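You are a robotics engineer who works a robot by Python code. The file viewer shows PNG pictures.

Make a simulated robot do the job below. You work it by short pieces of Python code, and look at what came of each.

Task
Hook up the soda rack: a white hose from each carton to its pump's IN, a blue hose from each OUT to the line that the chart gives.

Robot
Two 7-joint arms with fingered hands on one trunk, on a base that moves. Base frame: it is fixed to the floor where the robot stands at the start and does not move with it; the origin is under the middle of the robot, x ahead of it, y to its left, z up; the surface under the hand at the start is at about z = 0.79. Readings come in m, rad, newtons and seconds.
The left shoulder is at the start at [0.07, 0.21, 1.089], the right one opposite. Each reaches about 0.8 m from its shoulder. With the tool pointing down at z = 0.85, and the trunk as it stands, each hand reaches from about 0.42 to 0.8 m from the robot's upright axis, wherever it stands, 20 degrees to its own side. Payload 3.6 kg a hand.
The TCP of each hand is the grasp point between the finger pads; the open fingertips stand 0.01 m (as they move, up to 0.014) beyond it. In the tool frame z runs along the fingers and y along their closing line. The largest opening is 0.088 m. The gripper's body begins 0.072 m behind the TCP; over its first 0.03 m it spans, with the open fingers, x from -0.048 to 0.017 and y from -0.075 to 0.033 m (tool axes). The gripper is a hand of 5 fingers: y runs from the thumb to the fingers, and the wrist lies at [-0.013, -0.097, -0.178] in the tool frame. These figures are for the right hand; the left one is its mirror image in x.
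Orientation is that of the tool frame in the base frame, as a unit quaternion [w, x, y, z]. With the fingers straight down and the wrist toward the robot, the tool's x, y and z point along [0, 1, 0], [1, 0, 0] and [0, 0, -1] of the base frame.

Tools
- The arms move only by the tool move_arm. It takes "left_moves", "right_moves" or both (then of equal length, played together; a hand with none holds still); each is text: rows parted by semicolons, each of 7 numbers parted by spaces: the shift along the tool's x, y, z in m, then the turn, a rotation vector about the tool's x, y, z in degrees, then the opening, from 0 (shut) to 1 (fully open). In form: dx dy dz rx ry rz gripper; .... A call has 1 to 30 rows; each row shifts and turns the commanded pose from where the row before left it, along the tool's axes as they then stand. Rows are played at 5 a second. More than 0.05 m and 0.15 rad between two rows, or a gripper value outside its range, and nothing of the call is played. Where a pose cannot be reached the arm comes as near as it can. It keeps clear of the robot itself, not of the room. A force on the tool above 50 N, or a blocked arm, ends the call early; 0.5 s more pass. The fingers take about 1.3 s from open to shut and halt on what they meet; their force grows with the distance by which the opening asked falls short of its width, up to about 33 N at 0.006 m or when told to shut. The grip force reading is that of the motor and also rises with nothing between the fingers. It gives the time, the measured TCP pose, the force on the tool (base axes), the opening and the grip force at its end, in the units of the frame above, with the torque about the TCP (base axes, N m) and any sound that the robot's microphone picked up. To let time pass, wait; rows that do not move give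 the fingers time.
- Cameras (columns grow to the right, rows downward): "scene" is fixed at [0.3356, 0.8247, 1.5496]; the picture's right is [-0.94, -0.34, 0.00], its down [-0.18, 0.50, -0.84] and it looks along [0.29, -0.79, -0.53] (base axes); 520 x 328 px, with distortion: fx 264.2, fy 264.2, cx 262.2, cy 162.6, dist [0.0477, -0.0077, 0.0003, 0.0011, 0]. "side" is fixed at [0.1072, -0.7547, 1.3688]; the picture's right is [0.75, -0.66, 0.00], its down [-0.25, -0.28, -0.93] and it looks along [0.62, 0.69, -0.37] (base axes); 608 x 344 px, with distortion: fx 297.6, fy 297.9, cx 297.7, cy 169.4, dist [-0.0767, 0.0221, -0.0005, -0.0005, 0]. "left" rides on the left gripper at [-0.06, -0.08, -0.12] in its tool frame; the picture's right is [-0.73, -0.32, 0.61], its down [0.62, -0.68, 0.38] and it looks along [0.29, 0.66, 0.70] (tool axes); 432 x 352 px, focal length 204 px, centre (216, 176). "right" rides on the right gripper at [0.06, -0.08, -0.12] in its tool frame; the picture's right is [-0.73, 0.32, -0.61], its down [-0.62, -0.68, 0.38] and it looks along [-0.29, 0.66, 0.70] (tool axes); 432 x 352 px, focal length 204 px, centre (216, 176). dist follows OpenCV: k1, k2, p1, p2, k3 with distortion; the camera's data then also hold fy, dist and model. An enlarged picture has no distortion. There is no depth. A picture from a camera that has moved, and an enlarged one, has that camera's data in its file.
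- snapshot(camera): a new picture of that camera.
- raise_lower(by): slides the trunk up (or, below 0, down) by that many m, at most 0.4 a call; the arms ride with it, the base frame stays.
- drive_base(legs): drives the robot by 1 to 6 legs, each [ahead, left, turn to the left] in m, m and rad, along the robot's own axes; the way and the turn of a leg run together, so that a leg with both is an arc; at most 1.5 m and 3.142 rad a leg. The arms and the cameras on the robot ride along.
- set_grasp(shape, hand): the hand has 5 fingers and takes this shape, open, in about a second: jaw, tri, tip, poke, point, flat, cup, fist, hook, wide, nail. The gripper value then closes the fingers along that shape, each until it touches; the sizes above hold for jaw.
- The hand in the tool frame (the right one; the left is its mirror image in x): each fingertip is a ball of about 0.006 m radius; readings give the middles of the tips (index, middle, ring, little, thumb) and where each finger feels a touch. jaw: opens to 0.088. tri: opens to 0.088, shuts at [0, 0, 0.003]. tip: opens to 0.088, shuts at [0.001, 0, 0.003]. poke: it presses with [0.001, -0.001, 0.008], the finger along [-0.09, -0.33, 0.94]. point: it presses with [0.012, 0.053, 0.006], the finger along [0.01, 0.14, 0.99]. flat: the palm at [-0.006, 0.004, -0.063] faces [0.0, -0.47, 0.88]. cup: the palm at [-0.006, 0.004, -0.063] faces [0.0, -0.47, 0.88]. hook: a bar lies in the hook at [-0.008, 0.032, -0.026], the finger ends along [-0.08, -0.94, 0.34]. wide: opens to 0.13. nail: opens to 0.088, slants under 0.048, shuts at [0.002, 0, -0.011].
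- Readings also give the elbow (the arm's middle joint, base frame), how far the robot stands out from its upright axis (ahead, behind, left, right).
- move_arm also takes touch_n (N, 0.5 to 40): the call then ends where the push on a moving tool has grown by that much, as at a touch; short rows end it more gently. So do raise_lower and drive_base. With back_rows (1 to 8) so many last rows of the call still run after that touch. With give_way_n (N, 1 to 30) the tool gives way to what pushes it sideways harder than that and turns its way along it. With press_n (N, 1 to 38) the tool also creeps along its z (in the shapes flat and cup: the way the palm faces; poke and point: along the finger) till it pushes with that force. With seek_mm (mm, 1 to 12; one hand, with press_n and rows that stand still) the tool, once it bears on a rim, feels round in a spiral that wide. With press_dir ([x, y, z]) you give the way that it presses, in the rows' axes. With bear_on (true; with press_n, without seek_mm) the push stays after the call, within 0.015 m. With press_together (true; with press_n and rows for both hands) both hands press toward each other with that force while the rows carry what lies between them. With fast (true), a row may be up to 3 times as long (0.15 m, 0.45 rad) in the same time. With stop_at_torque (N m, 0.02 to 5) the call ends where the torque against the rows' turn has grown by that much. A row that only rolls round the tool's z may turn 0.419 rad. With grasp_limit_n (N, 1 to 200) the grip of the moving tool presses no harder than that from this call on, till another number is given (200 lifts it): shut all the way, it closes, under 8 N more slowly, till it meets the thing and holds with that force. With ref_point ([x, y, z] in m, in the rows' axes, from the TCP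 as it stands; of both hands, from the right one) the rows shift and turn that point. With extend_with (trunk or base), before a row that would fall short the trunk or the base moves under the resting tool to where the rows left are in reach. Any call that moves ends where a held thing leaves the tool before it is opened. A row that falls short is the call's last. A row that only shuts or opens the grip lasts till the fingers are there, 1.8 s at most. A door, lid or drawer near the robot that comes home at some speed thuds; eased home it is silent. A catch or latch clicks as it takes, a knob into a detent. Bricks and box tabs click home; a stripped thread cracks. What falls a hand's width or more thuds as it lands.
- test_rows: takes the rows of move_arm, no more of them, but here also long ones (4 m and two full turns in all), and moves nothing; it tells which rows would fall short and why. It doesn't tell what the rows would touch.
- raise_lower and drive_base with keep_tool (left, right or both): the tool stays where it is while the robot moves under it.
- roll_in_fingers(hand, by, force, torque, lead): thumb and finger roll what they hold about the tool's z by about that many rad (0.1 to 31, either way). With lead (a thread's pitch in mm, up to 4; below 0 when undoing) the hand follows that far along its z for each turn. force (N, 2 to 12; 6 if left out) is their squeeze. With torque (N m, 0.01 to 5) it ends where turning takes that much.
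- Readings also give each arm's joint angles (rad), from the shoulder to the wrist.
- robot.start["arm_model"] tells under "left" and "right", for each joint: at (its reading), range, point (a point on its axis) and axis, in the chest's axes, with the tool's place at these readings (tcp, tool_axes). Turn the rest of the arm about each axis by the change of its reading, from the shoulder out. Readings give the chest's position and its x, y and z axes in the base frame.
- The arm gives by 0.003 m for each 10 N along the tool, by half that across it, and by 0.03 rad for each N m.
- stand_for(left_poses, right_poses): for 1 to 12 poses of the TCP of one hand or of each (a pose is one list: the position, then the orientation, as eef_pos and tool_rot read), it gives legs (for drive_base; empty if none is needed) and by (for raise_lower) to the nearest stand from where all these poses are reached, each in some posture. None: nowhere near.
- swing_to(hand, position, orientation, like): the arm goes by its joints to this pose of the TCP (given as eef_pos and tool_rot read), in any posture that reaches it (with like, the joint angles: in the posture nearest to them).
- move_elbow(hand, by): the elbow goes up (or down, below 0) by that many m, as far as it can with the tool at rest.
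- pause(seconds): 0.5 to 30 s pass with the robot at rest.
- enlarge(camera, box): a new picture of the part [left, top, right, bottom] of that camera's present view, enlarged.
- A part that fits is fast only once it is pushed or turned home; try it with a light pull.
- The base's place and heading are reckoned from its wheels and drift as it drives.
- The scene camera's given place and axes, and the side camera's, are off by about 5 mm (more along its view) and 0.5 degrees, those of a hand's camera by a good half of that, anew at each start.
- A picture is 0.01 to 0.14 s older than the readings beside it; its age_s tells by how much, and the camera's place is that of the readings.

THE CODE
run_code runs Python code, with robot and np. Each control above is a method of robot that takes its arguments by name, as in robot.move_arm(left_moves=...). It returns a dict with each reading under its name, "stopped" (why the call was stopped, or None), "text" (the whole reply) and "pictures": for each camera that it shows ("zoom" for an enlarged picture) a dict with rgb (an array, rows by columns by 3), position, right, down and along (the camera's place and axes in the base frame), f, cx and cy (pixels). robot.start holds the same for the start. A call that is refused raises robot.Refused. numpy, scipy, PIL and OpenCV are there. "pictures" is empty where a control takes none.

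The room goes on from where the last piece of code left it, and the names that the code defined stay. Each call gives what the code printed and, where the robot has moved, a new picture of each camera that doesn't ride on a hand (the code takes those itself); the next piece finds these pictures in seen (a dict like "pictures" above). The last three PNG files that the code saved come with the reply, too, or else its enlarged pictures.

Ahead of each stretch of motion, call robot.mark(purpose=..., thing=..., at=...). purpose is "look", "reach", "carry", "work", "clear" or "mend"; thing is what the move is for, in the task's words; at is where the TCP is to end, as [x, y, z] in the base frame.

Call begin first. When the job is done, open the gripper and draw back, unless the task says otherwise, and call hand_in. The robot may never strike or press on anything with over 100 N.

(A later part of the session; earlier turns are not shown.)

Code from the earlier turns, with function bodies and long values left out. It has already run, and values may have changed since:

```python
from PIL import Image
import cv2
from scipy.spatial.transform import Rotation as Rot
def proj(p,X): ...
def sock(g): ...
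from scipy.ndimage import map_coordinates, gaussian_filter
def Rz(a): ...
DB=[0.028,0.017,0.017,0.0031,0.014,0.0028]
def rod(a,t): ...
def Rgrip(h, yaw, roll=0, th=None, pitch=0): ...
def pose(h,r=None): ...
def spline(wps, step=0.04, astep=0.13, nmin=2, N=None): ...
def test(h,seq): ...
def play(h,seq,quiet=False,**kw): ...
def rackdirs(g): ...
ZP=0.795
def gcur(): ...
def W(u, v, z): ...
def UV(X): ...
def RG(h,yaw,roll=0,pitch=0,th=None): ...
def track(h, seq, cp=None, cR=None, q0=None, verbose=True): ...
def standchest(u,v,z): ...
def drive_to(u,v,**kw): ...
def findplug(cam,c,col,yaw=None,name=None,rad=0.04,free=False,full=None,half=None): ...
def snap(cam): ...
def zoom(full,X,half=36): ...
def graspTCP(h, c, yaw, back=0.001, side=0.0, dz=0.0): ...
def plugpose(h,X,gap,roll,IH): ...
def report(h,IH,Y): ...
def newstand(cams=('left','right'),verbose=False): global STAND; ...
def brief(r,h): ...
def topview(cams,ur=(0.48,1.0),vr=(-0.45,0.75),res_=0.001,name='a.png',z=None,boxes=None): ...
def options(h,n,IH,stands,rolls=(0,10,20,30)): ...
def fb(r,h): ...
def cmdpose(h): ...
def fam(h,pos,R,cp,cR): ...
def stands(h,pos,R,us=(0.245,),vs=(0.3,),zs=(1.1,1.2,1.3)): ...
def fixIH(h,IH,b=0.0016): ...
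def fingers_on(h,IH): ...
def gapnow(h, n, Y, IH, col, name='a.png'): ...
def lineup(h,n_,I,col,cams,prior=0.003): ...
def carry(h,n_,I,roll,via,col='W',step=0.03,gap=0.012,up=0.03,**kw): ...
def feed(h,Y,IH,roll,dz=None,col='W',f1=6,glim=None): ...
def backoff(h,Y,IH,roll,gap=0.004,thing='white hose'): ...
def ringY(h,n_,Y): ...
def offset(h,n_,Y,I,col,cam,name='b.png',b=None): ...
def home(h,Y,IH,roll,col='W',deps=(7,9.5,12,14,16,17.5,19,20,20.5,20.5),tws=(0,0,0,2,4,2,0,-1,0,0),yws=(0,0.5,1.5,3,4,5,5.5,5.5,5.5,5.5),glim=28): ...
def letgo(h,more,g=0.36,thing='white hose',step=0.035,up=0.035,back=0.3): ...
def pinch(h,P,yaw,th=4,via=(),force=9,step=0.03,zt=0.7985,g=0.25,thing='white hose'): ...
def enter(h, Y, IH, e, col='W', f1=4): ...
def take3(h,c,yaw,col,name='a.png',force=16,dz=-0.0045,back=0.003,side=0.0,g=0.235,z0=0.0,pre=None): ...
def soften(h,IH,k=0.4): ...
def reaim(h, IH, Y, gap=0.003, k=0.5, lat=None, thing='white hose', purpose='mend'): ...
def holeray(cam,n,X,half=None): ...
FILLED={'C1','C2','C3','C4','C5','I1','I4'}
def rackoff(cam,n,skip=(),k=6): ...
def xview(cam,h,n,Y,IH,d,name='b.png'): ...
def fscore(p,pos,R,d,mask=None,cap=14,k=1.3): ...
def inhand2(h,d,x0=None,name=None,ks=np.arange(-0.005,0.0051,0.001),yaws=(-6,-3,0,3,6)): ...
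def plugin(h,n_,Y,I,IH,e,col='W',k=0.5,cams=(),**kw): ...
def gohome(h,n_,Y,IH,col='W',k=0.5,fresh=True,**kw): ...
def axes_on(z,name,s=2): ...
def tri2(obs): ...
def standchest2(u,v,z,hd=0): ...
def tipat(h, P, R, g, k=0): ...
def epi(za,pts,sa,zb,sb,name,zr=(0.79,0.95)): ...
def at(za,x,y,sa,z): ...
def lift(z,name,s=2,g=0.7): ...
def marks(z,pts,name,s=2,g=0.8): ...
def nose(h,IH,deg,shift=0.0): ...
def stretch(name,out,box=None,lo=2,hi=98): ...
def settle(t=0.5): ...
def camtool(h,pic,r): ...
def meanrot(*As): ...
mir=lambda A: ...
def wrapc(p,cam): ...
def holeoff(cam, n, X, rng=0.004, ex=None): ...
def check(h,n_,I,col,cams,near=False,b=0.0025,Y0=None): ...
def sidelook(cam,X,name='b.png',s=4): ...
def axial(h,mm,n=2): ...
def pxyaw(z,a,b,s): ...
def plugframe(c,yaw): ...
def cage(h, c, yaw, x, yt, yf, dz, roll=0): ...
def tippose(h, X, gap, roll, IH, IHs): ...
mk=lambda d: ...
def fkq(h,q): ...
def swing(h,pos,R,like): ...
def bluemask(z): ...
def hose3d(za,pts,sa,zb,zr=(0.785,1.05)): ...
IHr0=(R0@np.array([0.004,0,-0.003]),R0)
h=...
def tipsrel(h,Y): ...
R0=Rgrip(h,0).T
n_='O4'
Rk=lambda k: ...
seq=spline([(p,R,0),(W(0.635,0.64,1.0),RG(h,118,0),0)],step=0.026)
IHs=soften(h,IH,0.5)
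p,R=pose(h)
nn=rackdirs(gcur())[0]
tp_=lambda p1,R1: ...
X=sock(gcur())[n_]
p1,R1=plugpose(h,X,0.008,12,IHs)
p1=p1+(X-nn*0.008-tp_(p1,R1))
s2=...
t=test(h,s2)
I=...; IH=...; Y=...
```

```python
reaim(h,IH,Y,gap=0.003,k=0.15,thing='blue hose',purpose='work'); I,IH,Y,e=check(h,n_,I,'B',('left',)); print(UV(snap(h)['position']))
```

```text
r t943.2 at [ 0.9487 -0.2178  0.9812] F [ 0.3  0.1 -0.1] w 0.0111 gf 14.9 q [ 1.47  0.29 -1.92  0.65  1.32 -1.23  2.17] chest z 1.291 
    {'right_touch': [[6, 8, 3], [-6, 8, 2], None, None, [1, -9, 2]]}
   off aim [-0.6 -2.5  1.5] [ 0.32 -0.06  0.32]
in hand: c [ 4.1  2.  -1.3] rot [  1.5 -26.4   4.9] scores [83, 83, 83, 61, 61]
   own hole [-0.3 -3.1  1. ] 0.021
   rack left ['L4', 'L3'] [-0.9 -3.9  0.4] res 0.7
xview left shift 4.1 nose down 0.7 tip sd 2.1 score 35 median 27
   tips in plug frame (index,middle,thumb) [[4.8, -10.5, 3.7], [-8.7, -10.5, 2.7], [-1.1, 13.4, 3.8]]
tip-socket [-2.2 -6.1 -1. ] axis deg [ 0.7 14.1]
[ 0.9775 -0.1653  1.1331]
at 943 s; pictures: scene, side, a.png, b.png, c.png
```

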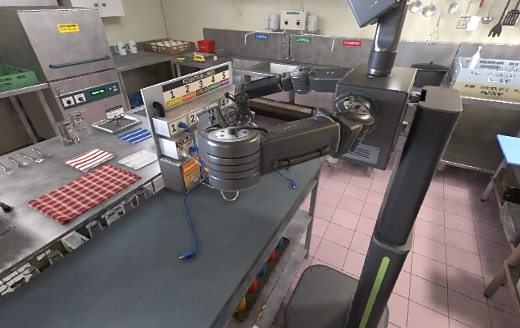

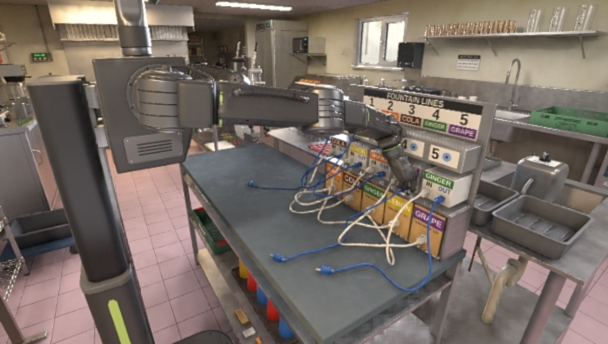

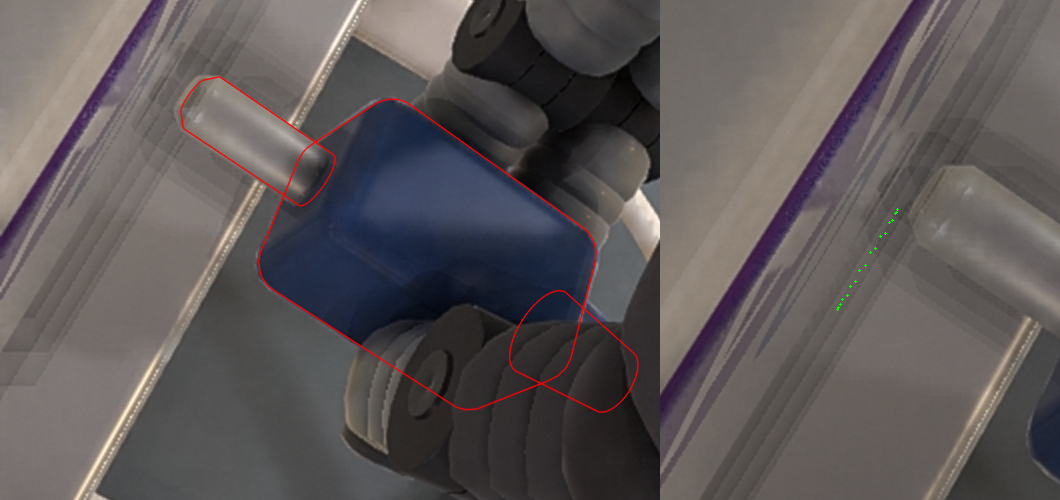

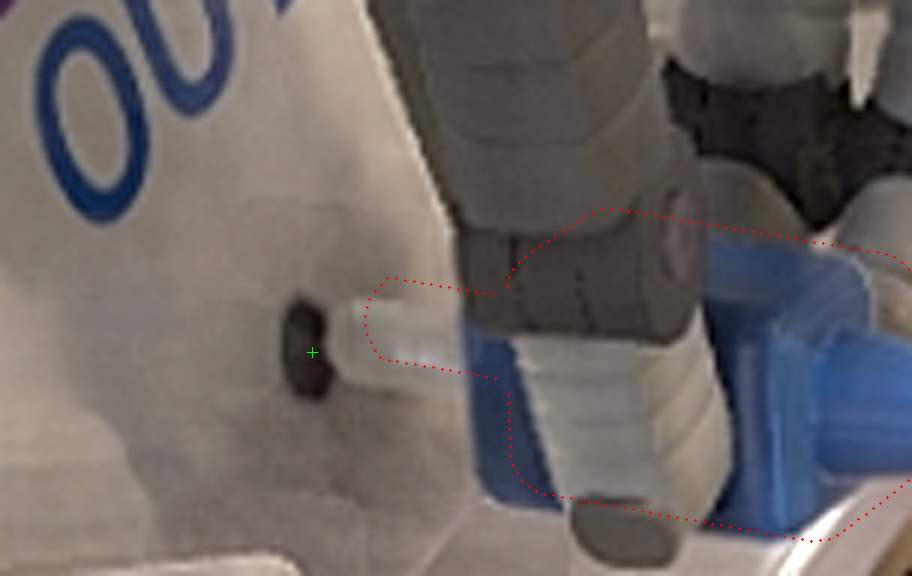

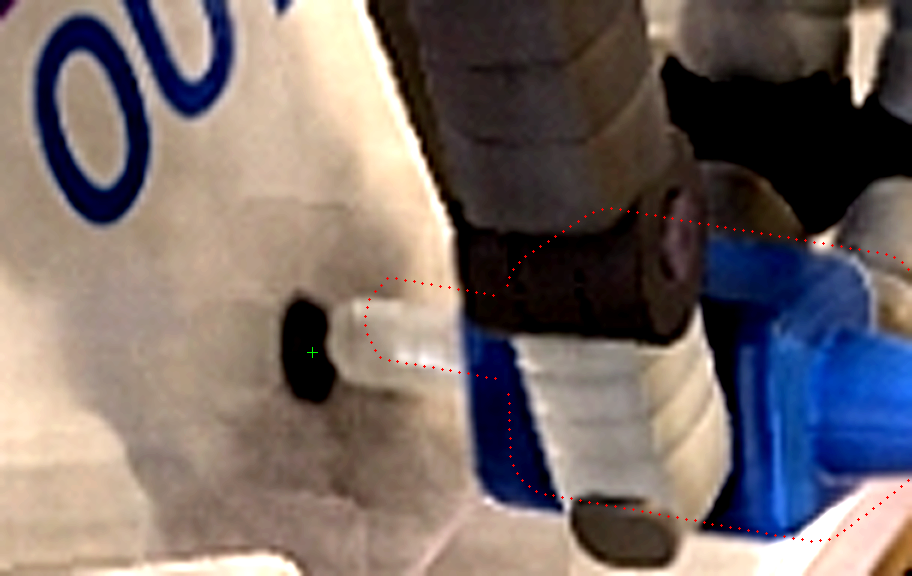

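```python
A=Rz(gcur()[2]); X=sock(gcur())[n_]
for off in ([1.9,-1.8,0.9],[0.5,-2.8,0.9],[-0.5,-3.5,0.9]):
    Y=X+A@np.array(off)*0.001; IH=xview('left',h,n_,Y,I,DB,'b.png'); 
    if IH is not None: fingers_on(h,IH); e=report(h,IH,Y)
z=zoom(snap(h),X,36); marks(z,[X+A@np.array([0.5,-2.8,0.9])*0.001],'a.png',2,0.8); stretch('a.png','a.png',(330,250,530,450),1,99); sidelook('side',X,'c.png')
```

```text
rack left ['L4', 'L3'] [-0.9 -3.9  0.4] res 0.7
xview left shift 1.2 nose down 0.1 tip sd 2.5 score 35 median 27
   tips in plug frame (index,middle,thumb) [[3.6, -12.1, 1.5], [-9.9, -11.9, 0.6], [-2.1, 11.9, 1.6]]
tip-socket [-3.7 -3.3  1.1] axis deg [ 0.9 14.7]
   rack left ['L4', 'L3'] [-0.9 -3.9  0.3] res 0.7
xview left shift 0.6 nose down 2.7 tip sd 0.9 score 41 median 27
   tips in plug frame (index,middle,thumb) [[3.6, -12.3, 1.1], [-9.8, -12.5, -0.2], [-2.7, 11.5, 1.1]]
tip-socket [-1.9 -2.6  0.5] axis deg [ 0.1 12.3]
   rack left ['L4', 'L3'] [-0.9 -3.9  0.4] res 0.7
xview left shift 0.6 nose down 3.9 tip sd 0.6 score 42 median 28
   tips in plug frame (index,middle,thumb) [[3.8, -12.3, 1.2], [-9.7, -12.6, -0.4], [-2.9, 11.5, 1.0]]
tip-socket [-0.8 -2.  -0. ] axis deg [-0.3 11.2]
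at 943 s; pictures: b.png, a.png, c.png
```

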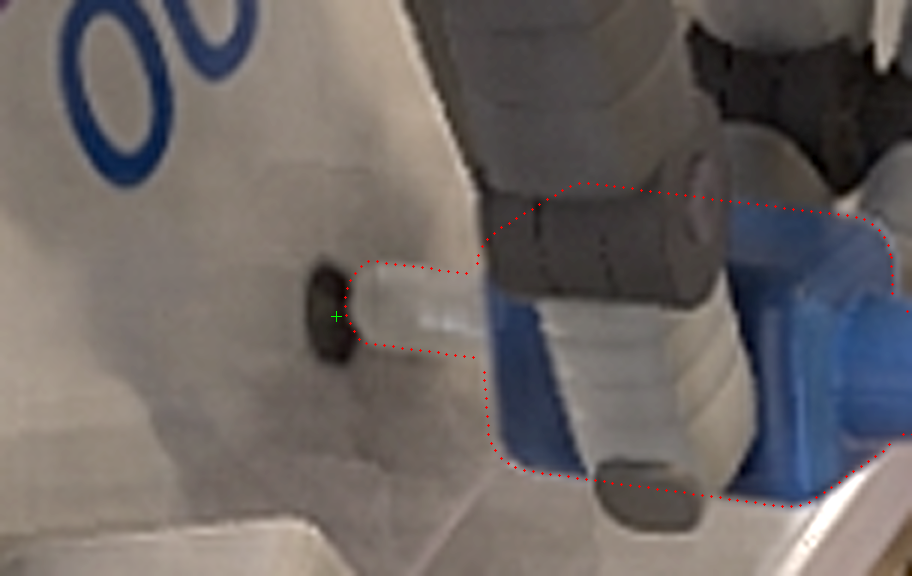

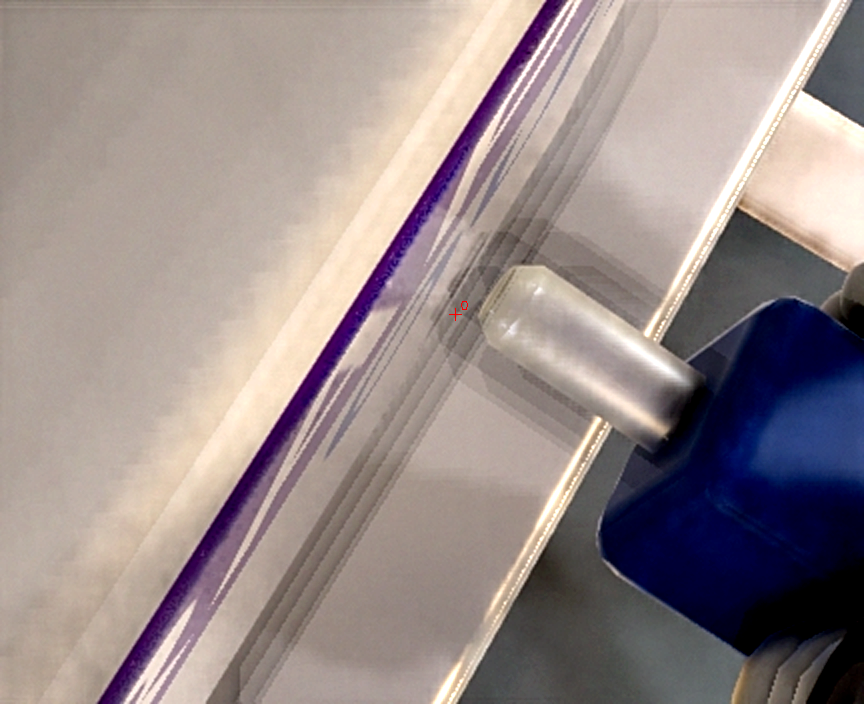

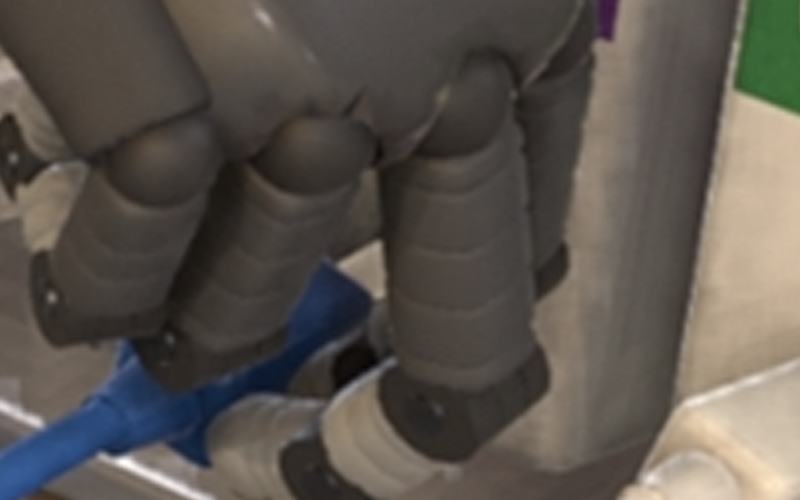

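```python
nn,l=rackdirs(gcur())
def rect(z,X,du=0.0,vr=0.035,zr=(-0.012,0.065),res=0.0001):
    vs=np.arange(vr,-vr,-res); zs_=np.arange(zr[1],zr[0],-res); Z_,V_=np.meshgrid(zs_,vs,indexing='ij'); P=(X+nn*du+V_[...,None]*l+Z_[...,None]*np.array([0,0,1.])).reshape(-1,3); q=proj(z,P)
    return np.stack([map_coordinates(z['rgb'][...,j].astype(float),[q[:,1],q[:,0]],order=1) for j in range(3)],-1).reshape(len(zs_),len(vs),3).astype(np.uint8)
zl=zoom(snap('left'),X+[0,0,0.02],36); zh=zoom(snap(h),X+[0,0,0.02],60); print(UV(zh['position']),UV(X))
Image.fromarray(np.hstack([rect(zl,X+A@np.array([-0.9,-3.9,0.4])*0.001,res=0.00015)]+[rect(zh,X,du,res=0.00015) for du in(-0.0003,0.0004)])).save('a.png')
```

```text
[ 0.9775 -0.1653  1.1331] [ 0.9811 -0.2102  0.9837]
at 943 s; pictures: a.png
```

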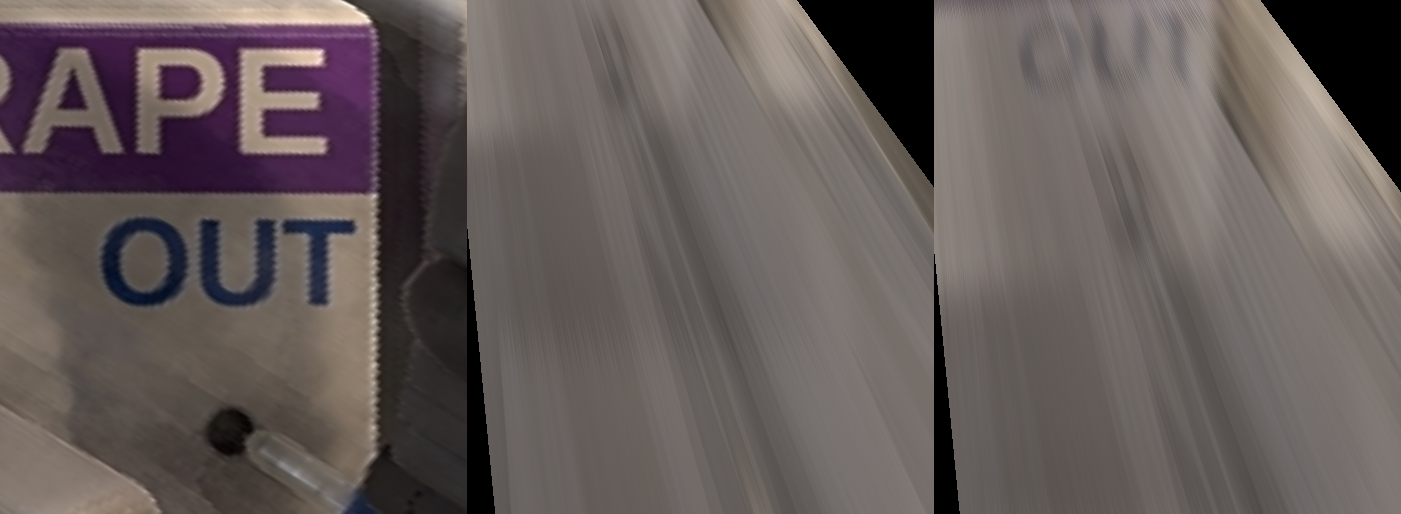

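```python
ims=[rect(zh,X,du,res=0.00015) for du in(0.0011,0.0014,0.0017)]
out=[]
for im in ims:
    im=np.clip((im.astype(float)-60)*2.2,0,255).astype(np.uint8).copy()
    for x,y in[(233,433),(103,262),(357,225)]: cv2.drawMarker(im,(x,y),(255,0,0),cv2.MARKER_CROSS,14,1)
    out.append(im)
Image.fromarray(np.hstack(out)).save('a.png')
```

```text
at 943 s; pictures: a.png
```

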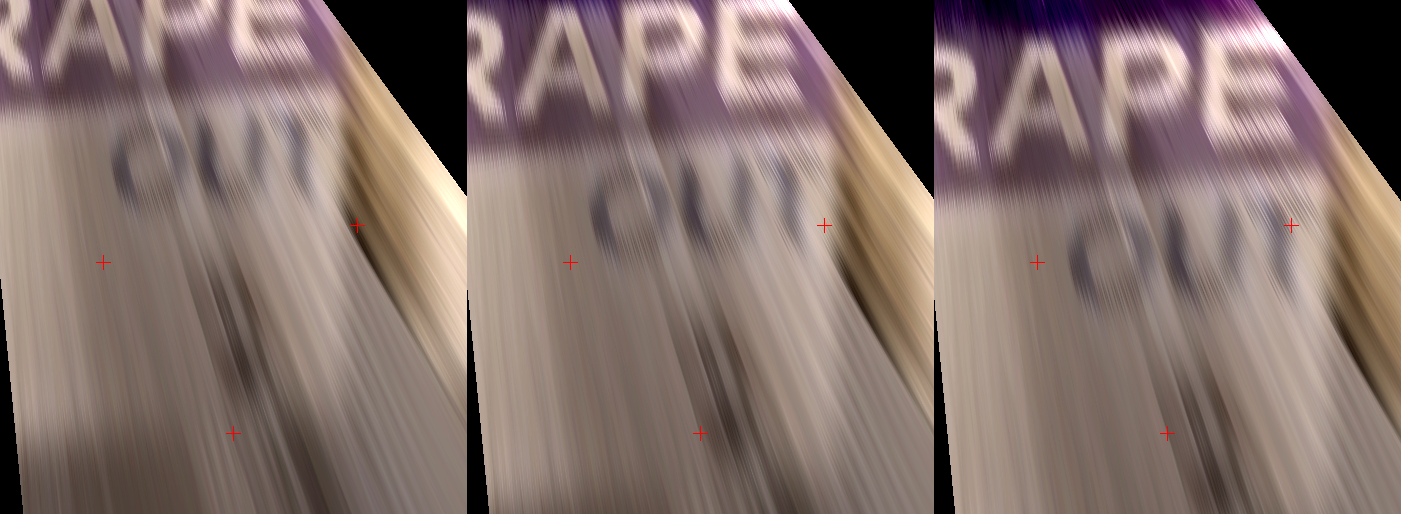

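```python
Y=X+A@np.array([1.7,-4.4,0.9])*0.001; IH=xview('left',h,n_,Y,I,DB,'b.png'); fingers_on(h,IH); e=report(h,IH,Y); stretch('b.png','c.png',(200,180,640,380),12,99)
```

```text
rack left ['L4', 'L3'] [-0.9 -3.9  0.4] res 0.7
xview left shift -0.4 nose down 3.5 tip sd 0.7 score 44 median 27
   tips in plug frame (index,middle,thumb) [[3.4, -12.8, 0.5], [-10.1, -13.1, -1.1], [-3.2, 11.0, 0.3]]
tip-socket [-2.9 -0.8  1. ] axis deg [-0.2 11.5]
at 943 s; pictures: b.png, c.png
```

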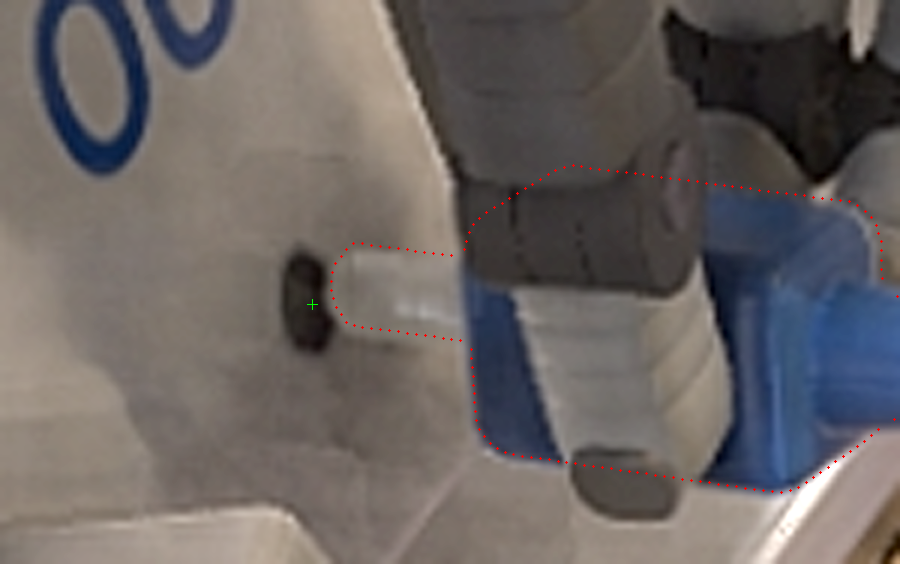

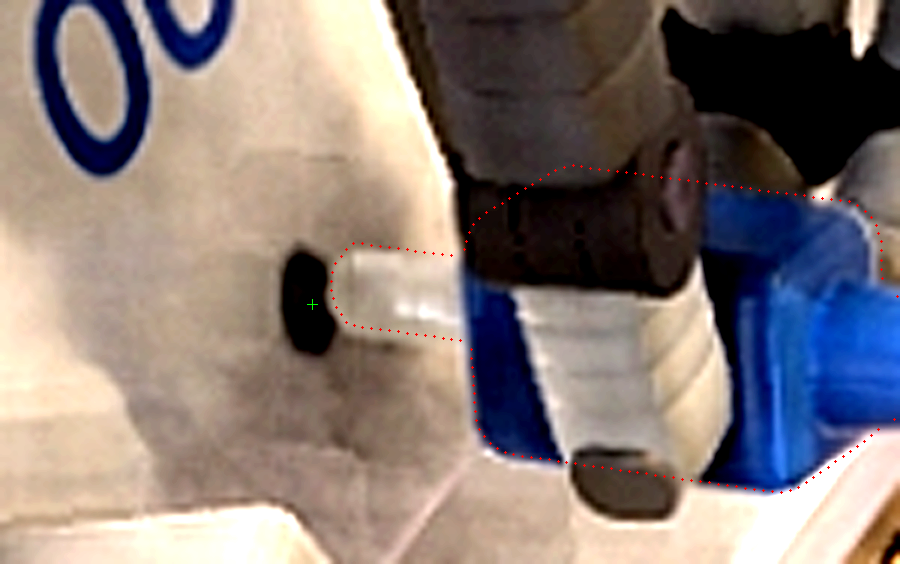

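```python
ok=enter(h,Y,IH,np.array([e[0],e[1],0.4]),'B',f1=3.5); sidelook('left',Y,'b.png'); I2=inhand2(h,DB,x0=I,name='a.png',ks=np.arange(-0.003,0.0021,0.001)); print(UV(snap(h)['position']))
```

```text
tip-socket [ 1.7  1.8 -0.2] axis deg [-0.2 11.5]
   F [-0.7 -0.1  0.9] T [-0.02 -0.01  0.02] gf 20.3 heard None stopped in row 5 (right hand): the force on the to
in hand: c [ 3.7  2.7 -0.4] rot [  0.6 -26.9   4. ] scores [72, 72, 72, 72, 72]
[ 0.9821 -0.1627  1.1319]
at 945 s; pictures: scene, side, b.png, a.png
```

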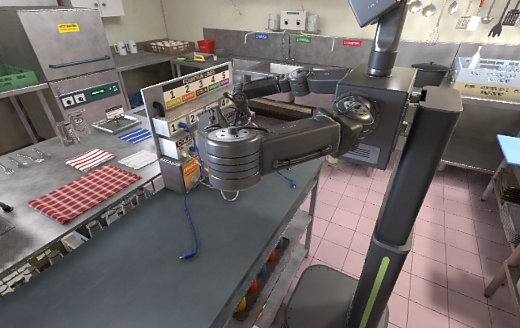

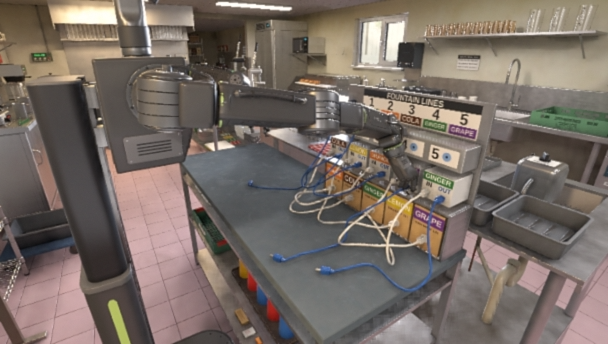

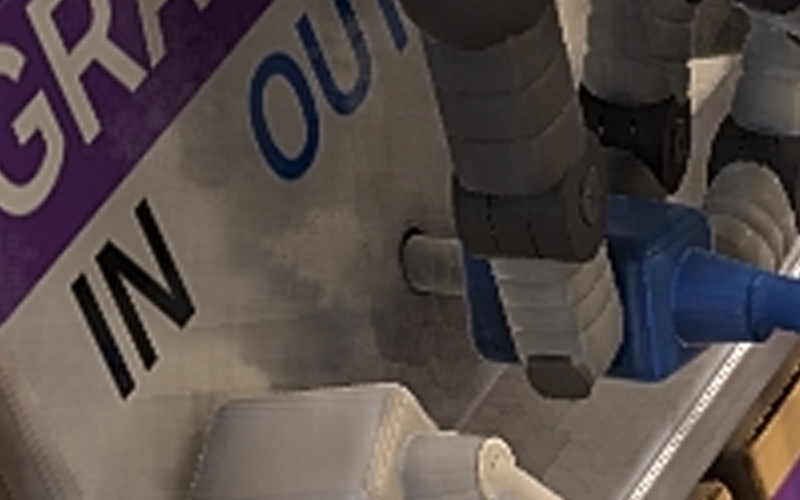

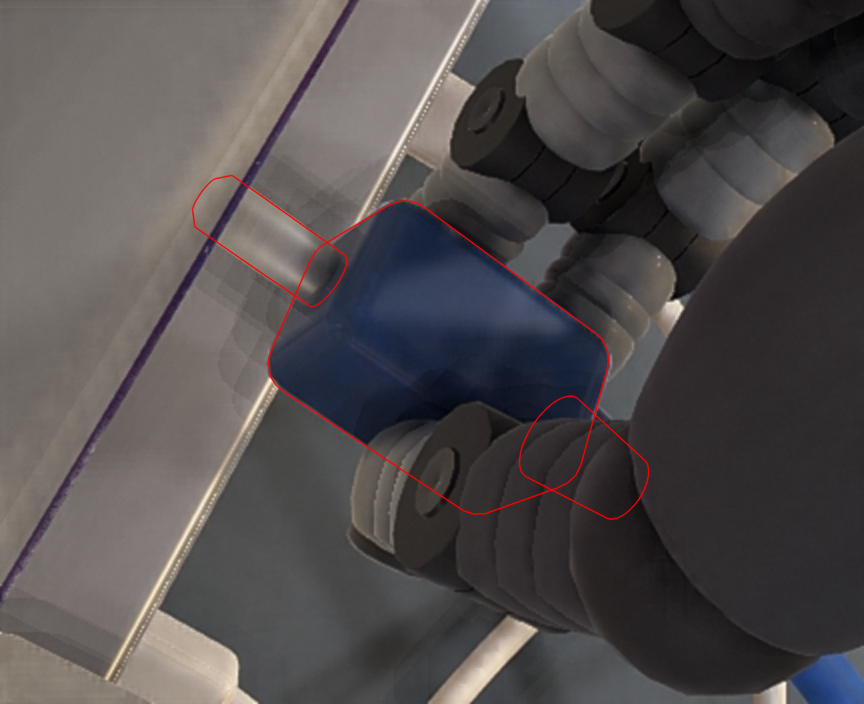

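```python
def level(h,IH,up,adv,rot,n=6,glim=11,lat=0.0):
    p,R=pose(h); nn,l=rackdirs(gcur()); cen=p+R@IH[0]; seq=[(p,R,0)]
    for k in list(np.arange(1,n+1)/n)+[1,1]:
        T=rod(l,-np.radians(rot)*k); seq.append((cen+nn*0.001*(adv*(0.35+0.65*k))+l*lat*0.001*k+[0,0,0.001*up*k]+T@(p-cen),T@R,0))
    r=play(h,seq,quiet=True,grasp_limit_n=glim); print(fb(r,h)); return r
r=level(h,IH,5.5,3.8,3.0); sidelook('left',Y,'b.png'); I2=inhand2(h,DB,x0=(I2[0],soften(h,I2,0.8)[1]),name='a.png',ks=np.arange(-0.003,0.0021,0.001)); print(UV(snap(h)['position'])); report(h,I2,Y); tipsrel(h,Y)
```

```text
F [-4.5 -0.1 -2.5] T [-0.02  0.08  0.02] gf 11.2 heard None 
in hand: c [ 3.3  2.9 -1.8] rot [ -1.8 -18.1   2.9] scores [68, 49, 66, 66, 66]
[ 0.9761 -0.1636  1.1374]
tip-socket [3.3 1.8 3. ] axis deg [1.8 9.5]
tips [[-20.0, -12.8, -3.3], [-33.9, -11.8, -7.4], [-27.5, 11.7, 0.1]]
touch [[-20.1, -9.4, -2.4], [-35.0, -8.2, -5.4], None, None, [-27.0, 7.4, -0.8]]
(array([-4.4848, -0.1168, -2.48  ]), array([-0.0159, -0.0021,  0.0126])) [1.47, 0.291, -1.916, 0.66, 1.286, -1.197, 2.213]
at 947 s; pictures: scene, side, b.png, a.png
```

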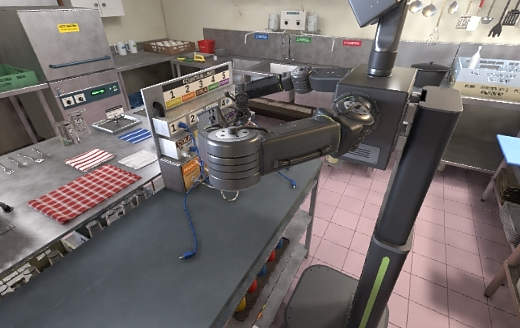

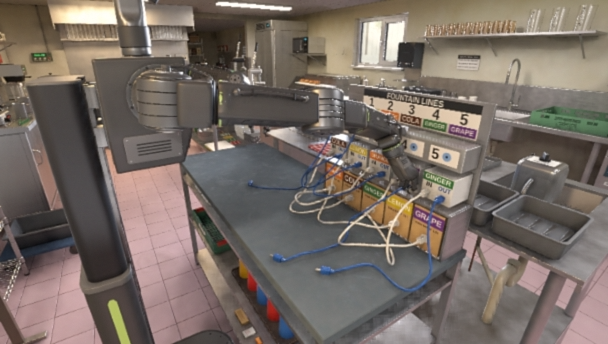

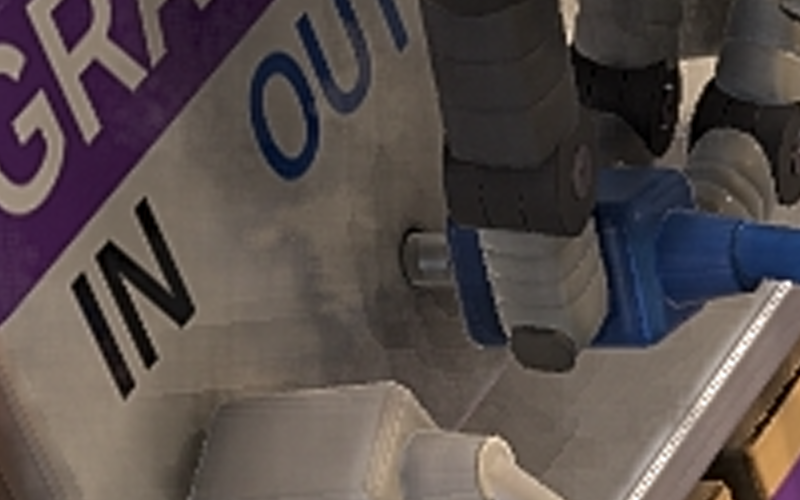

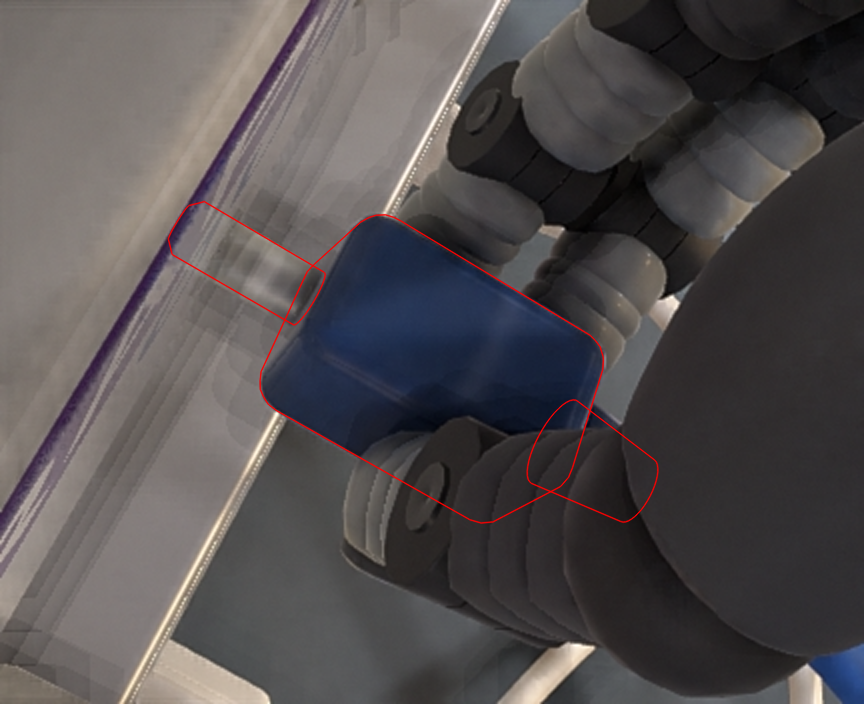

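```python
r=level(h,I2,1.8,6.0,3.5,n=5,glim=15); sidelook('left',Y,'b.png'); I2=inhand2(h,DB,x0=(I2[0],soften(h,I2,0.7)[1]),name='a.png',ks=np.arange(-0.003,0.0021,0.001)); print(UV(snap(h)['position'])); report(h,I2,Y); tipsrel(h,Y)
```

```text
F [-7.3 -0.6 -3.4] T [ 0.    0.1  -0.03] gf 15.0 heard None 
in hand: c [ 2.8  1.5 -4.1] rot [ 1.7 -7.1  1.1] scores [61, 58, 43, 61, 56]
[ 0.9736 -0.1633  1.1393]
tip-socket [ 8.8  1.3 -2.2] axis deg [2.  1.5]
tips [[-12.6, -12.5, -2.0], [-27.7, -11.4, -6.8], [-22.2, 10.7, 1.3]]
touch [[-13.2, -9.0, -1.4], [-27.8, -8.9, -6.1], None, None, [-22.4, 6.1, -0.1]]
(array([-7.3401, -0.6292, -3.39  ]), array([ 0.0125,  0.0055, -0.0295])) [1.475, 0.319, -1.925, 0.719, 1.244, -1.161, 2.285]
at 949 s; pictures: scene, side, b.png, a.png
```

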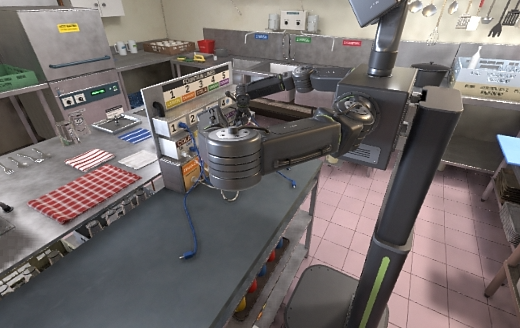

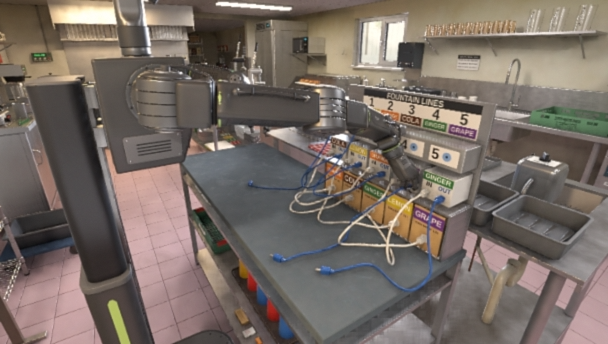

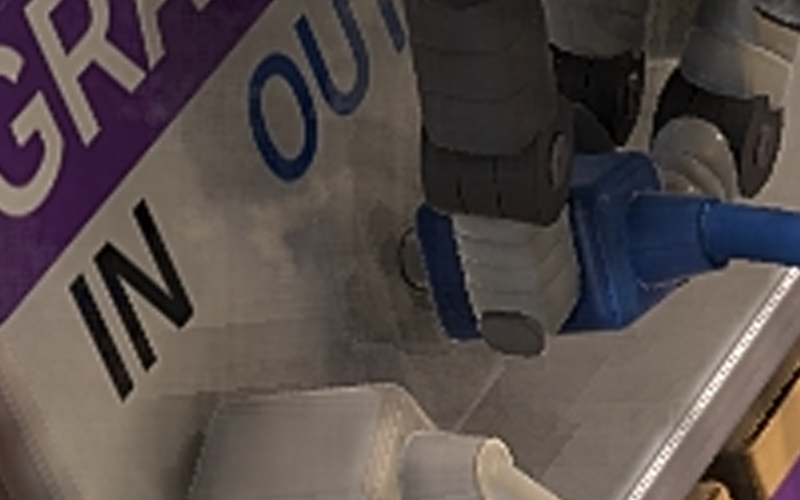

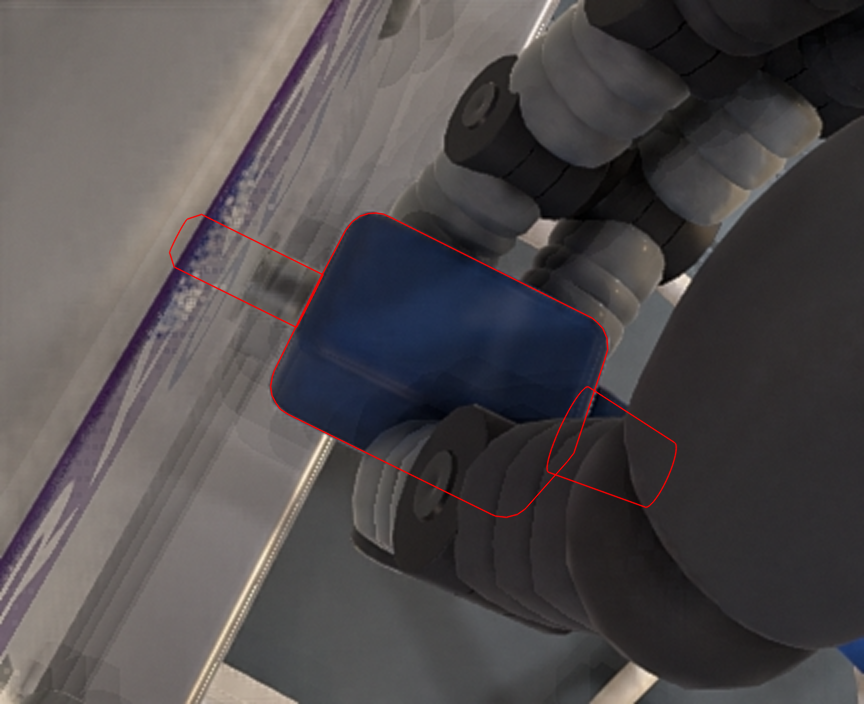

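```python
def push(h,Y,adv,yaw=3.5,tw=3,glim=28,n=5,up=0.0,pitch=0.0):
    s=1 if h=='right' else -1; p,R=pose(h); pc,_=cmdpose(h); nn,l=rackdirs(gcur()); cen=p+R@np.array([0,0,0.003]); d0=(pc-p)@nn; seq=[(p,R,0),(pc,R,0)]
    for k in list(np.arange(1,n+1)/n)+[1,1]:
        T=Rz(-s*np.radians(yaw)*k)@rod(nn,s*np.radians(tw)*np.sin(np.pi*k))@rod(l,np.radians(pitch)*k); seq.append((cen+nn*(d0+(adv*0.001-d0)*k)+[0,0,up*0.001*k]+T@(p-cen),T@R,0))
    r=play(h,seq,quiet=True,grasp_limit_n=glim); print(fb(r,h),'cam u',UV(snap(h)['position'])[0].round(4)); tipsrel(h,Y); return 'snap' in str(r.get('heard'))
ok=push(h,Y,11.0,yaw=3.0,up=0.0,pitch=-0.8); gapnow(h,n_,Y,I2,'B'); sidelook('left',Y,'b.png')
```

```text
F [-14.9  -0.4  -1. ] T [ 0.06  0.12 -0.09] gf 28.4 heard snap  cam u 0.9843
tips [[-7.0, -11.9, -2.4], [-19.8, -10.7, -5.4], [-16.1, 11.0, 0.6]]
touch [[-7.6, -9.3, -1.2], [-19.7, -7.5, -4.6], None, None, [-16.1, 8.9, 0.4]]
(array([-14.915 ,  -0.3942,  -0.99  ]), array([ 0.0648,  0.0688, -0.1084])) [1.442, 0.223, -1.901, 0.527, 1.258, -1.159, 2.244]
   gap 1.1 side 1.9 yaw 0.6
at 951 s; pictures: scene, side, a.png, b.png
```

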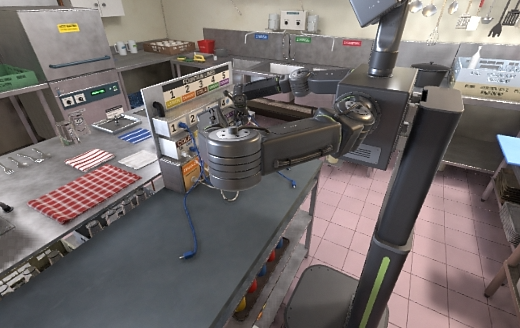

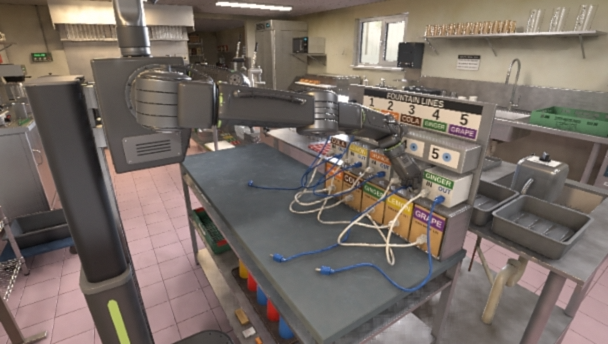

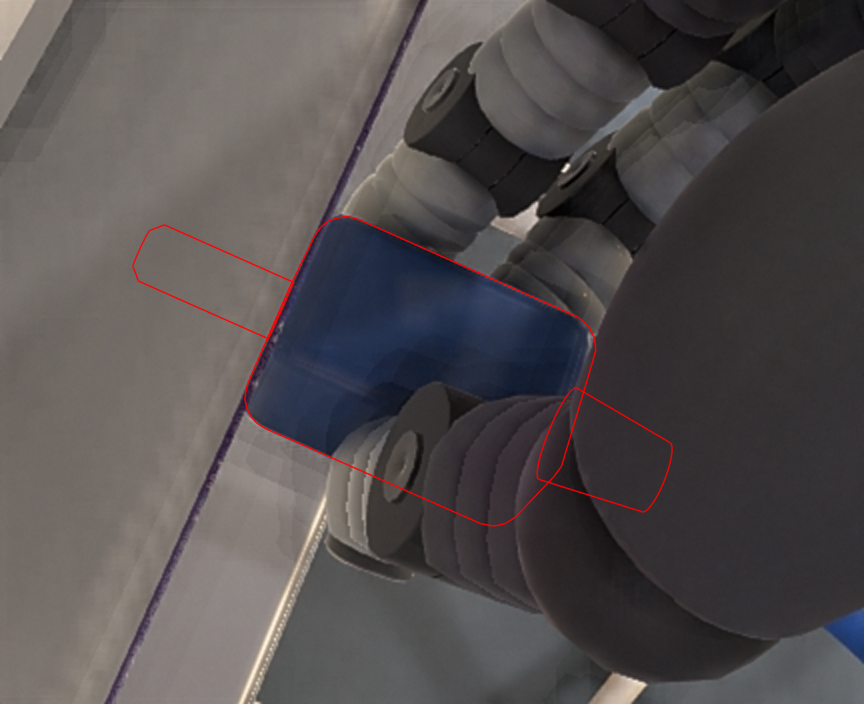

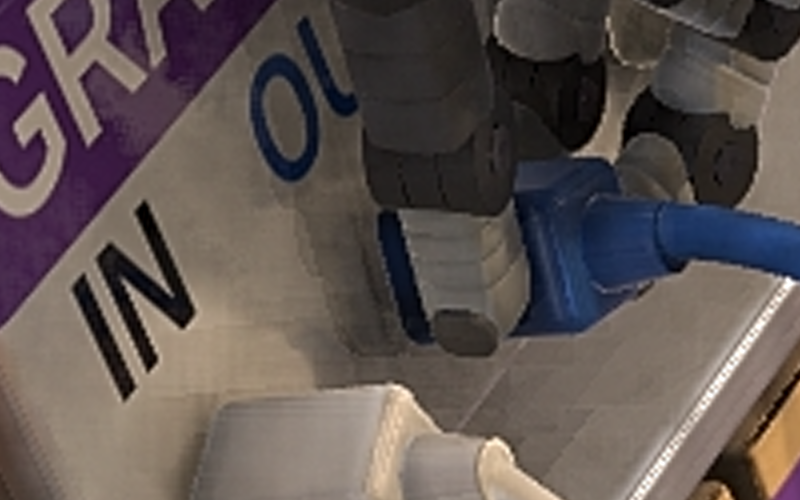

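```python
FILLED.add('O4'); topview(['left'],ur=(0.48,1.0),vr=(-0.42,0.3),name='a.png',res_=0.0007)
TB=findplug('left',W(0.575,-0.085,ZP),'B',name='b.png'); TD=findplug('left',W(0.65,-0.205,ZP),'B',yaw=np.radians(140)+gcur()[2],name='c.png')
for n2 in('O5','L4','L5'):
    print(n2); options('right',n2,IHr0,[(0.246,v,z) for v in(0.047,0.0,-0.04) for z in(1.29,)],rolls=(5,12,20,26))
for T_ in (TB,TD):
    pg,Rg=graspTCP('right',T_[0],T_[1],back=0.004); stands('right',pg,Rg,vs=(0.047,0.0,-0.04),zs=(1.29,1.33))
```

```text
plug B left [ 0.5659 -0.0924  0.7987] yaw 116.8 moved [-10.1  -5.9   0. ] score 57 
plug B left [ 0.6522 -0.2126  0.7987] yaw 135.7 moved [ 1.  -7.9  0. ] score 55 
O5
(0.246, 0.047, 1.29) {5: [0.34, 0.2], 12: [0.41, 0.19], 20: [0.46, 0.16], 26: [0.46, 0.12]}
(0.246, 0.0, 1.29) {5: [0.28, 0.24], 12: [0.36, 0.25], 20: [0.44, 0.24], 26: [0.49, 0.22]}
(0.246, -0.04, 1.29) {5: [0.26, 0.24], 12: [0.31, 0.26], 20: [0.37, 0.27], 26: [0.43, 0.26]}
L4
(0.246, 0.047, 1.29) {5: [0.18, 0.2], 12: [0.24, 0.25], 20: [0.28, 0.27], 26: [0.33, 0.27]}
(0.246, 0.0, 1.29) {5: [0.16, 0.13], 12: [0.21, 0.22], 20: [0.28, 0.24], 26: [0.31, 0.26]}
(0.246, -0.04, 1.29) {5: [0.14, -5], 12: [0.19, 0.05], 20: [0.27, 0.2], 26: [0.31, 0.23]}
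L5
(0.246, 0.047, 1.29) {5: [0.23, 0.24], 12: [0.28, 0.22], 20: [0.33, 0.19], 26: [0.36, 0.16]}
(0.246, 0.0, 1.29) {5: [0.22, 0.25], 12: [0.26, 0.26], 20: [0.3, 0.25], 26: [0.34, 0.23]}
(0.246, -0.04, 1.29) {5: [0.18, 0.22], 12: [0.25, 0.26], 20: [0.29, 0.27], 26: [0.33, 0.26]}
u 0.245 z 1.29 {0.047: 0.42, 0.0: 0.4, -0.04: 0.4}
u 0.245 z 1.33 {0.047: 0.55, 0.0: 0.53, -0.04: 0.54}
u 0.245 z 1.29 {0.047: 0.6, 0.0: 0.66, -0.04: 0.69}
u 0.245 z 1.33 {0.047: 0.49, 0.0: 0.55, -0.04: 0.59}
at 951 s; pictures: a.png, b.png, c.png
```

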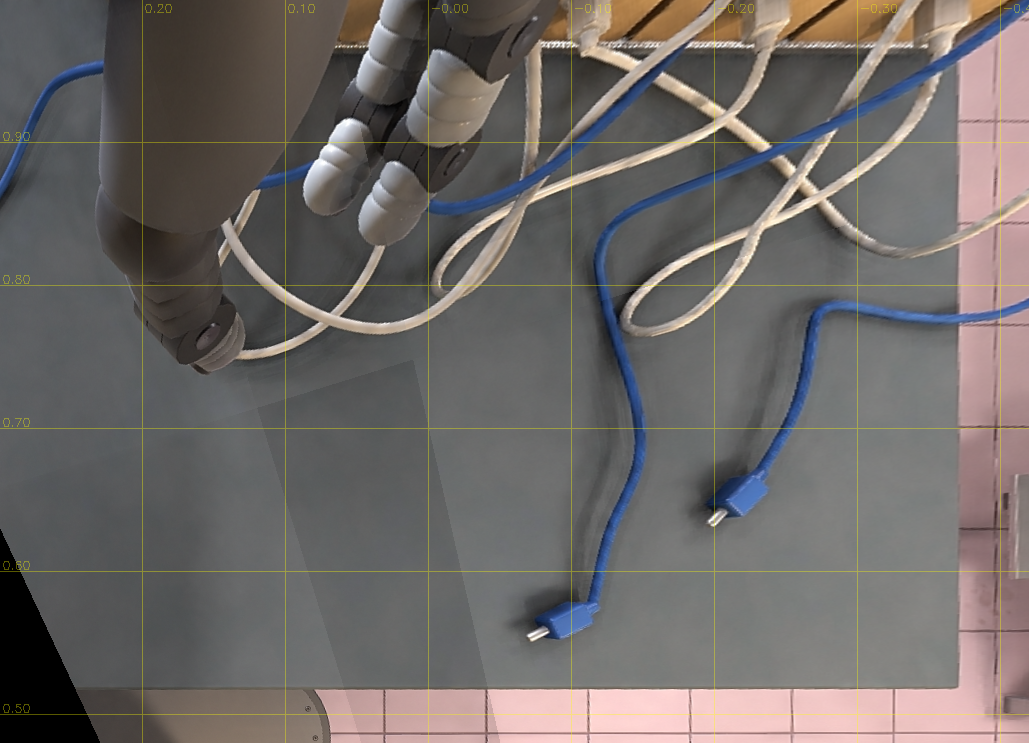

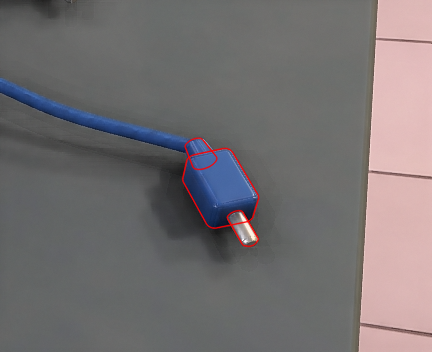

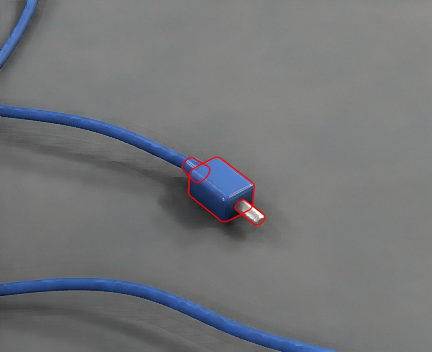

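```python
X5=sock(gcur())['O5']; Y5=X5+A@np.array([1.5,-3.0,0.9])*0.001; R0=Rgrip(h,0).T; IH5=(R0@np.array([0.0055,0,-0.003]),R0); p5,R5=plugpose(h,Y5,-0.013,10,IH5)
r=letgo(h,[(p5-R5[:,2]*0.045-nn*0.008+l*0.04,R5,0.36),(p5-R5[:,2]*0.032-nn*0.002,R5,0.36)],thing='blue hose',step=0.03)
z=zoom(snap(h),Y5-nn*0.012,50); marks(z,[Y5],'a.png',2); sidelook('left',sock(gcur())['O4'],'b.png'); sidelook('left',X5,'c.png')
```

```text
margins [9, 9, 20, 28, 31, 32, 33, 36, 36] max step 0.21 end [ 1.64  0.55 -2.2   0.92  1.3  -0.99  2.37]
r t954.3 at [ 0.9429 -0.3314  1.0159] F [-0.8  0.2 -0.2] w 0.0319 gf 0.0 q [ 1.54  0.63 -1.95  1.    1.09 -1.09  2.38] chest z 1.294 
   off aim [-2.7 -0.2  0.3] [ 0.05 -0.47  0.27]
at 954 s; pictures: scene, side, a.png, b.png, c.png
```

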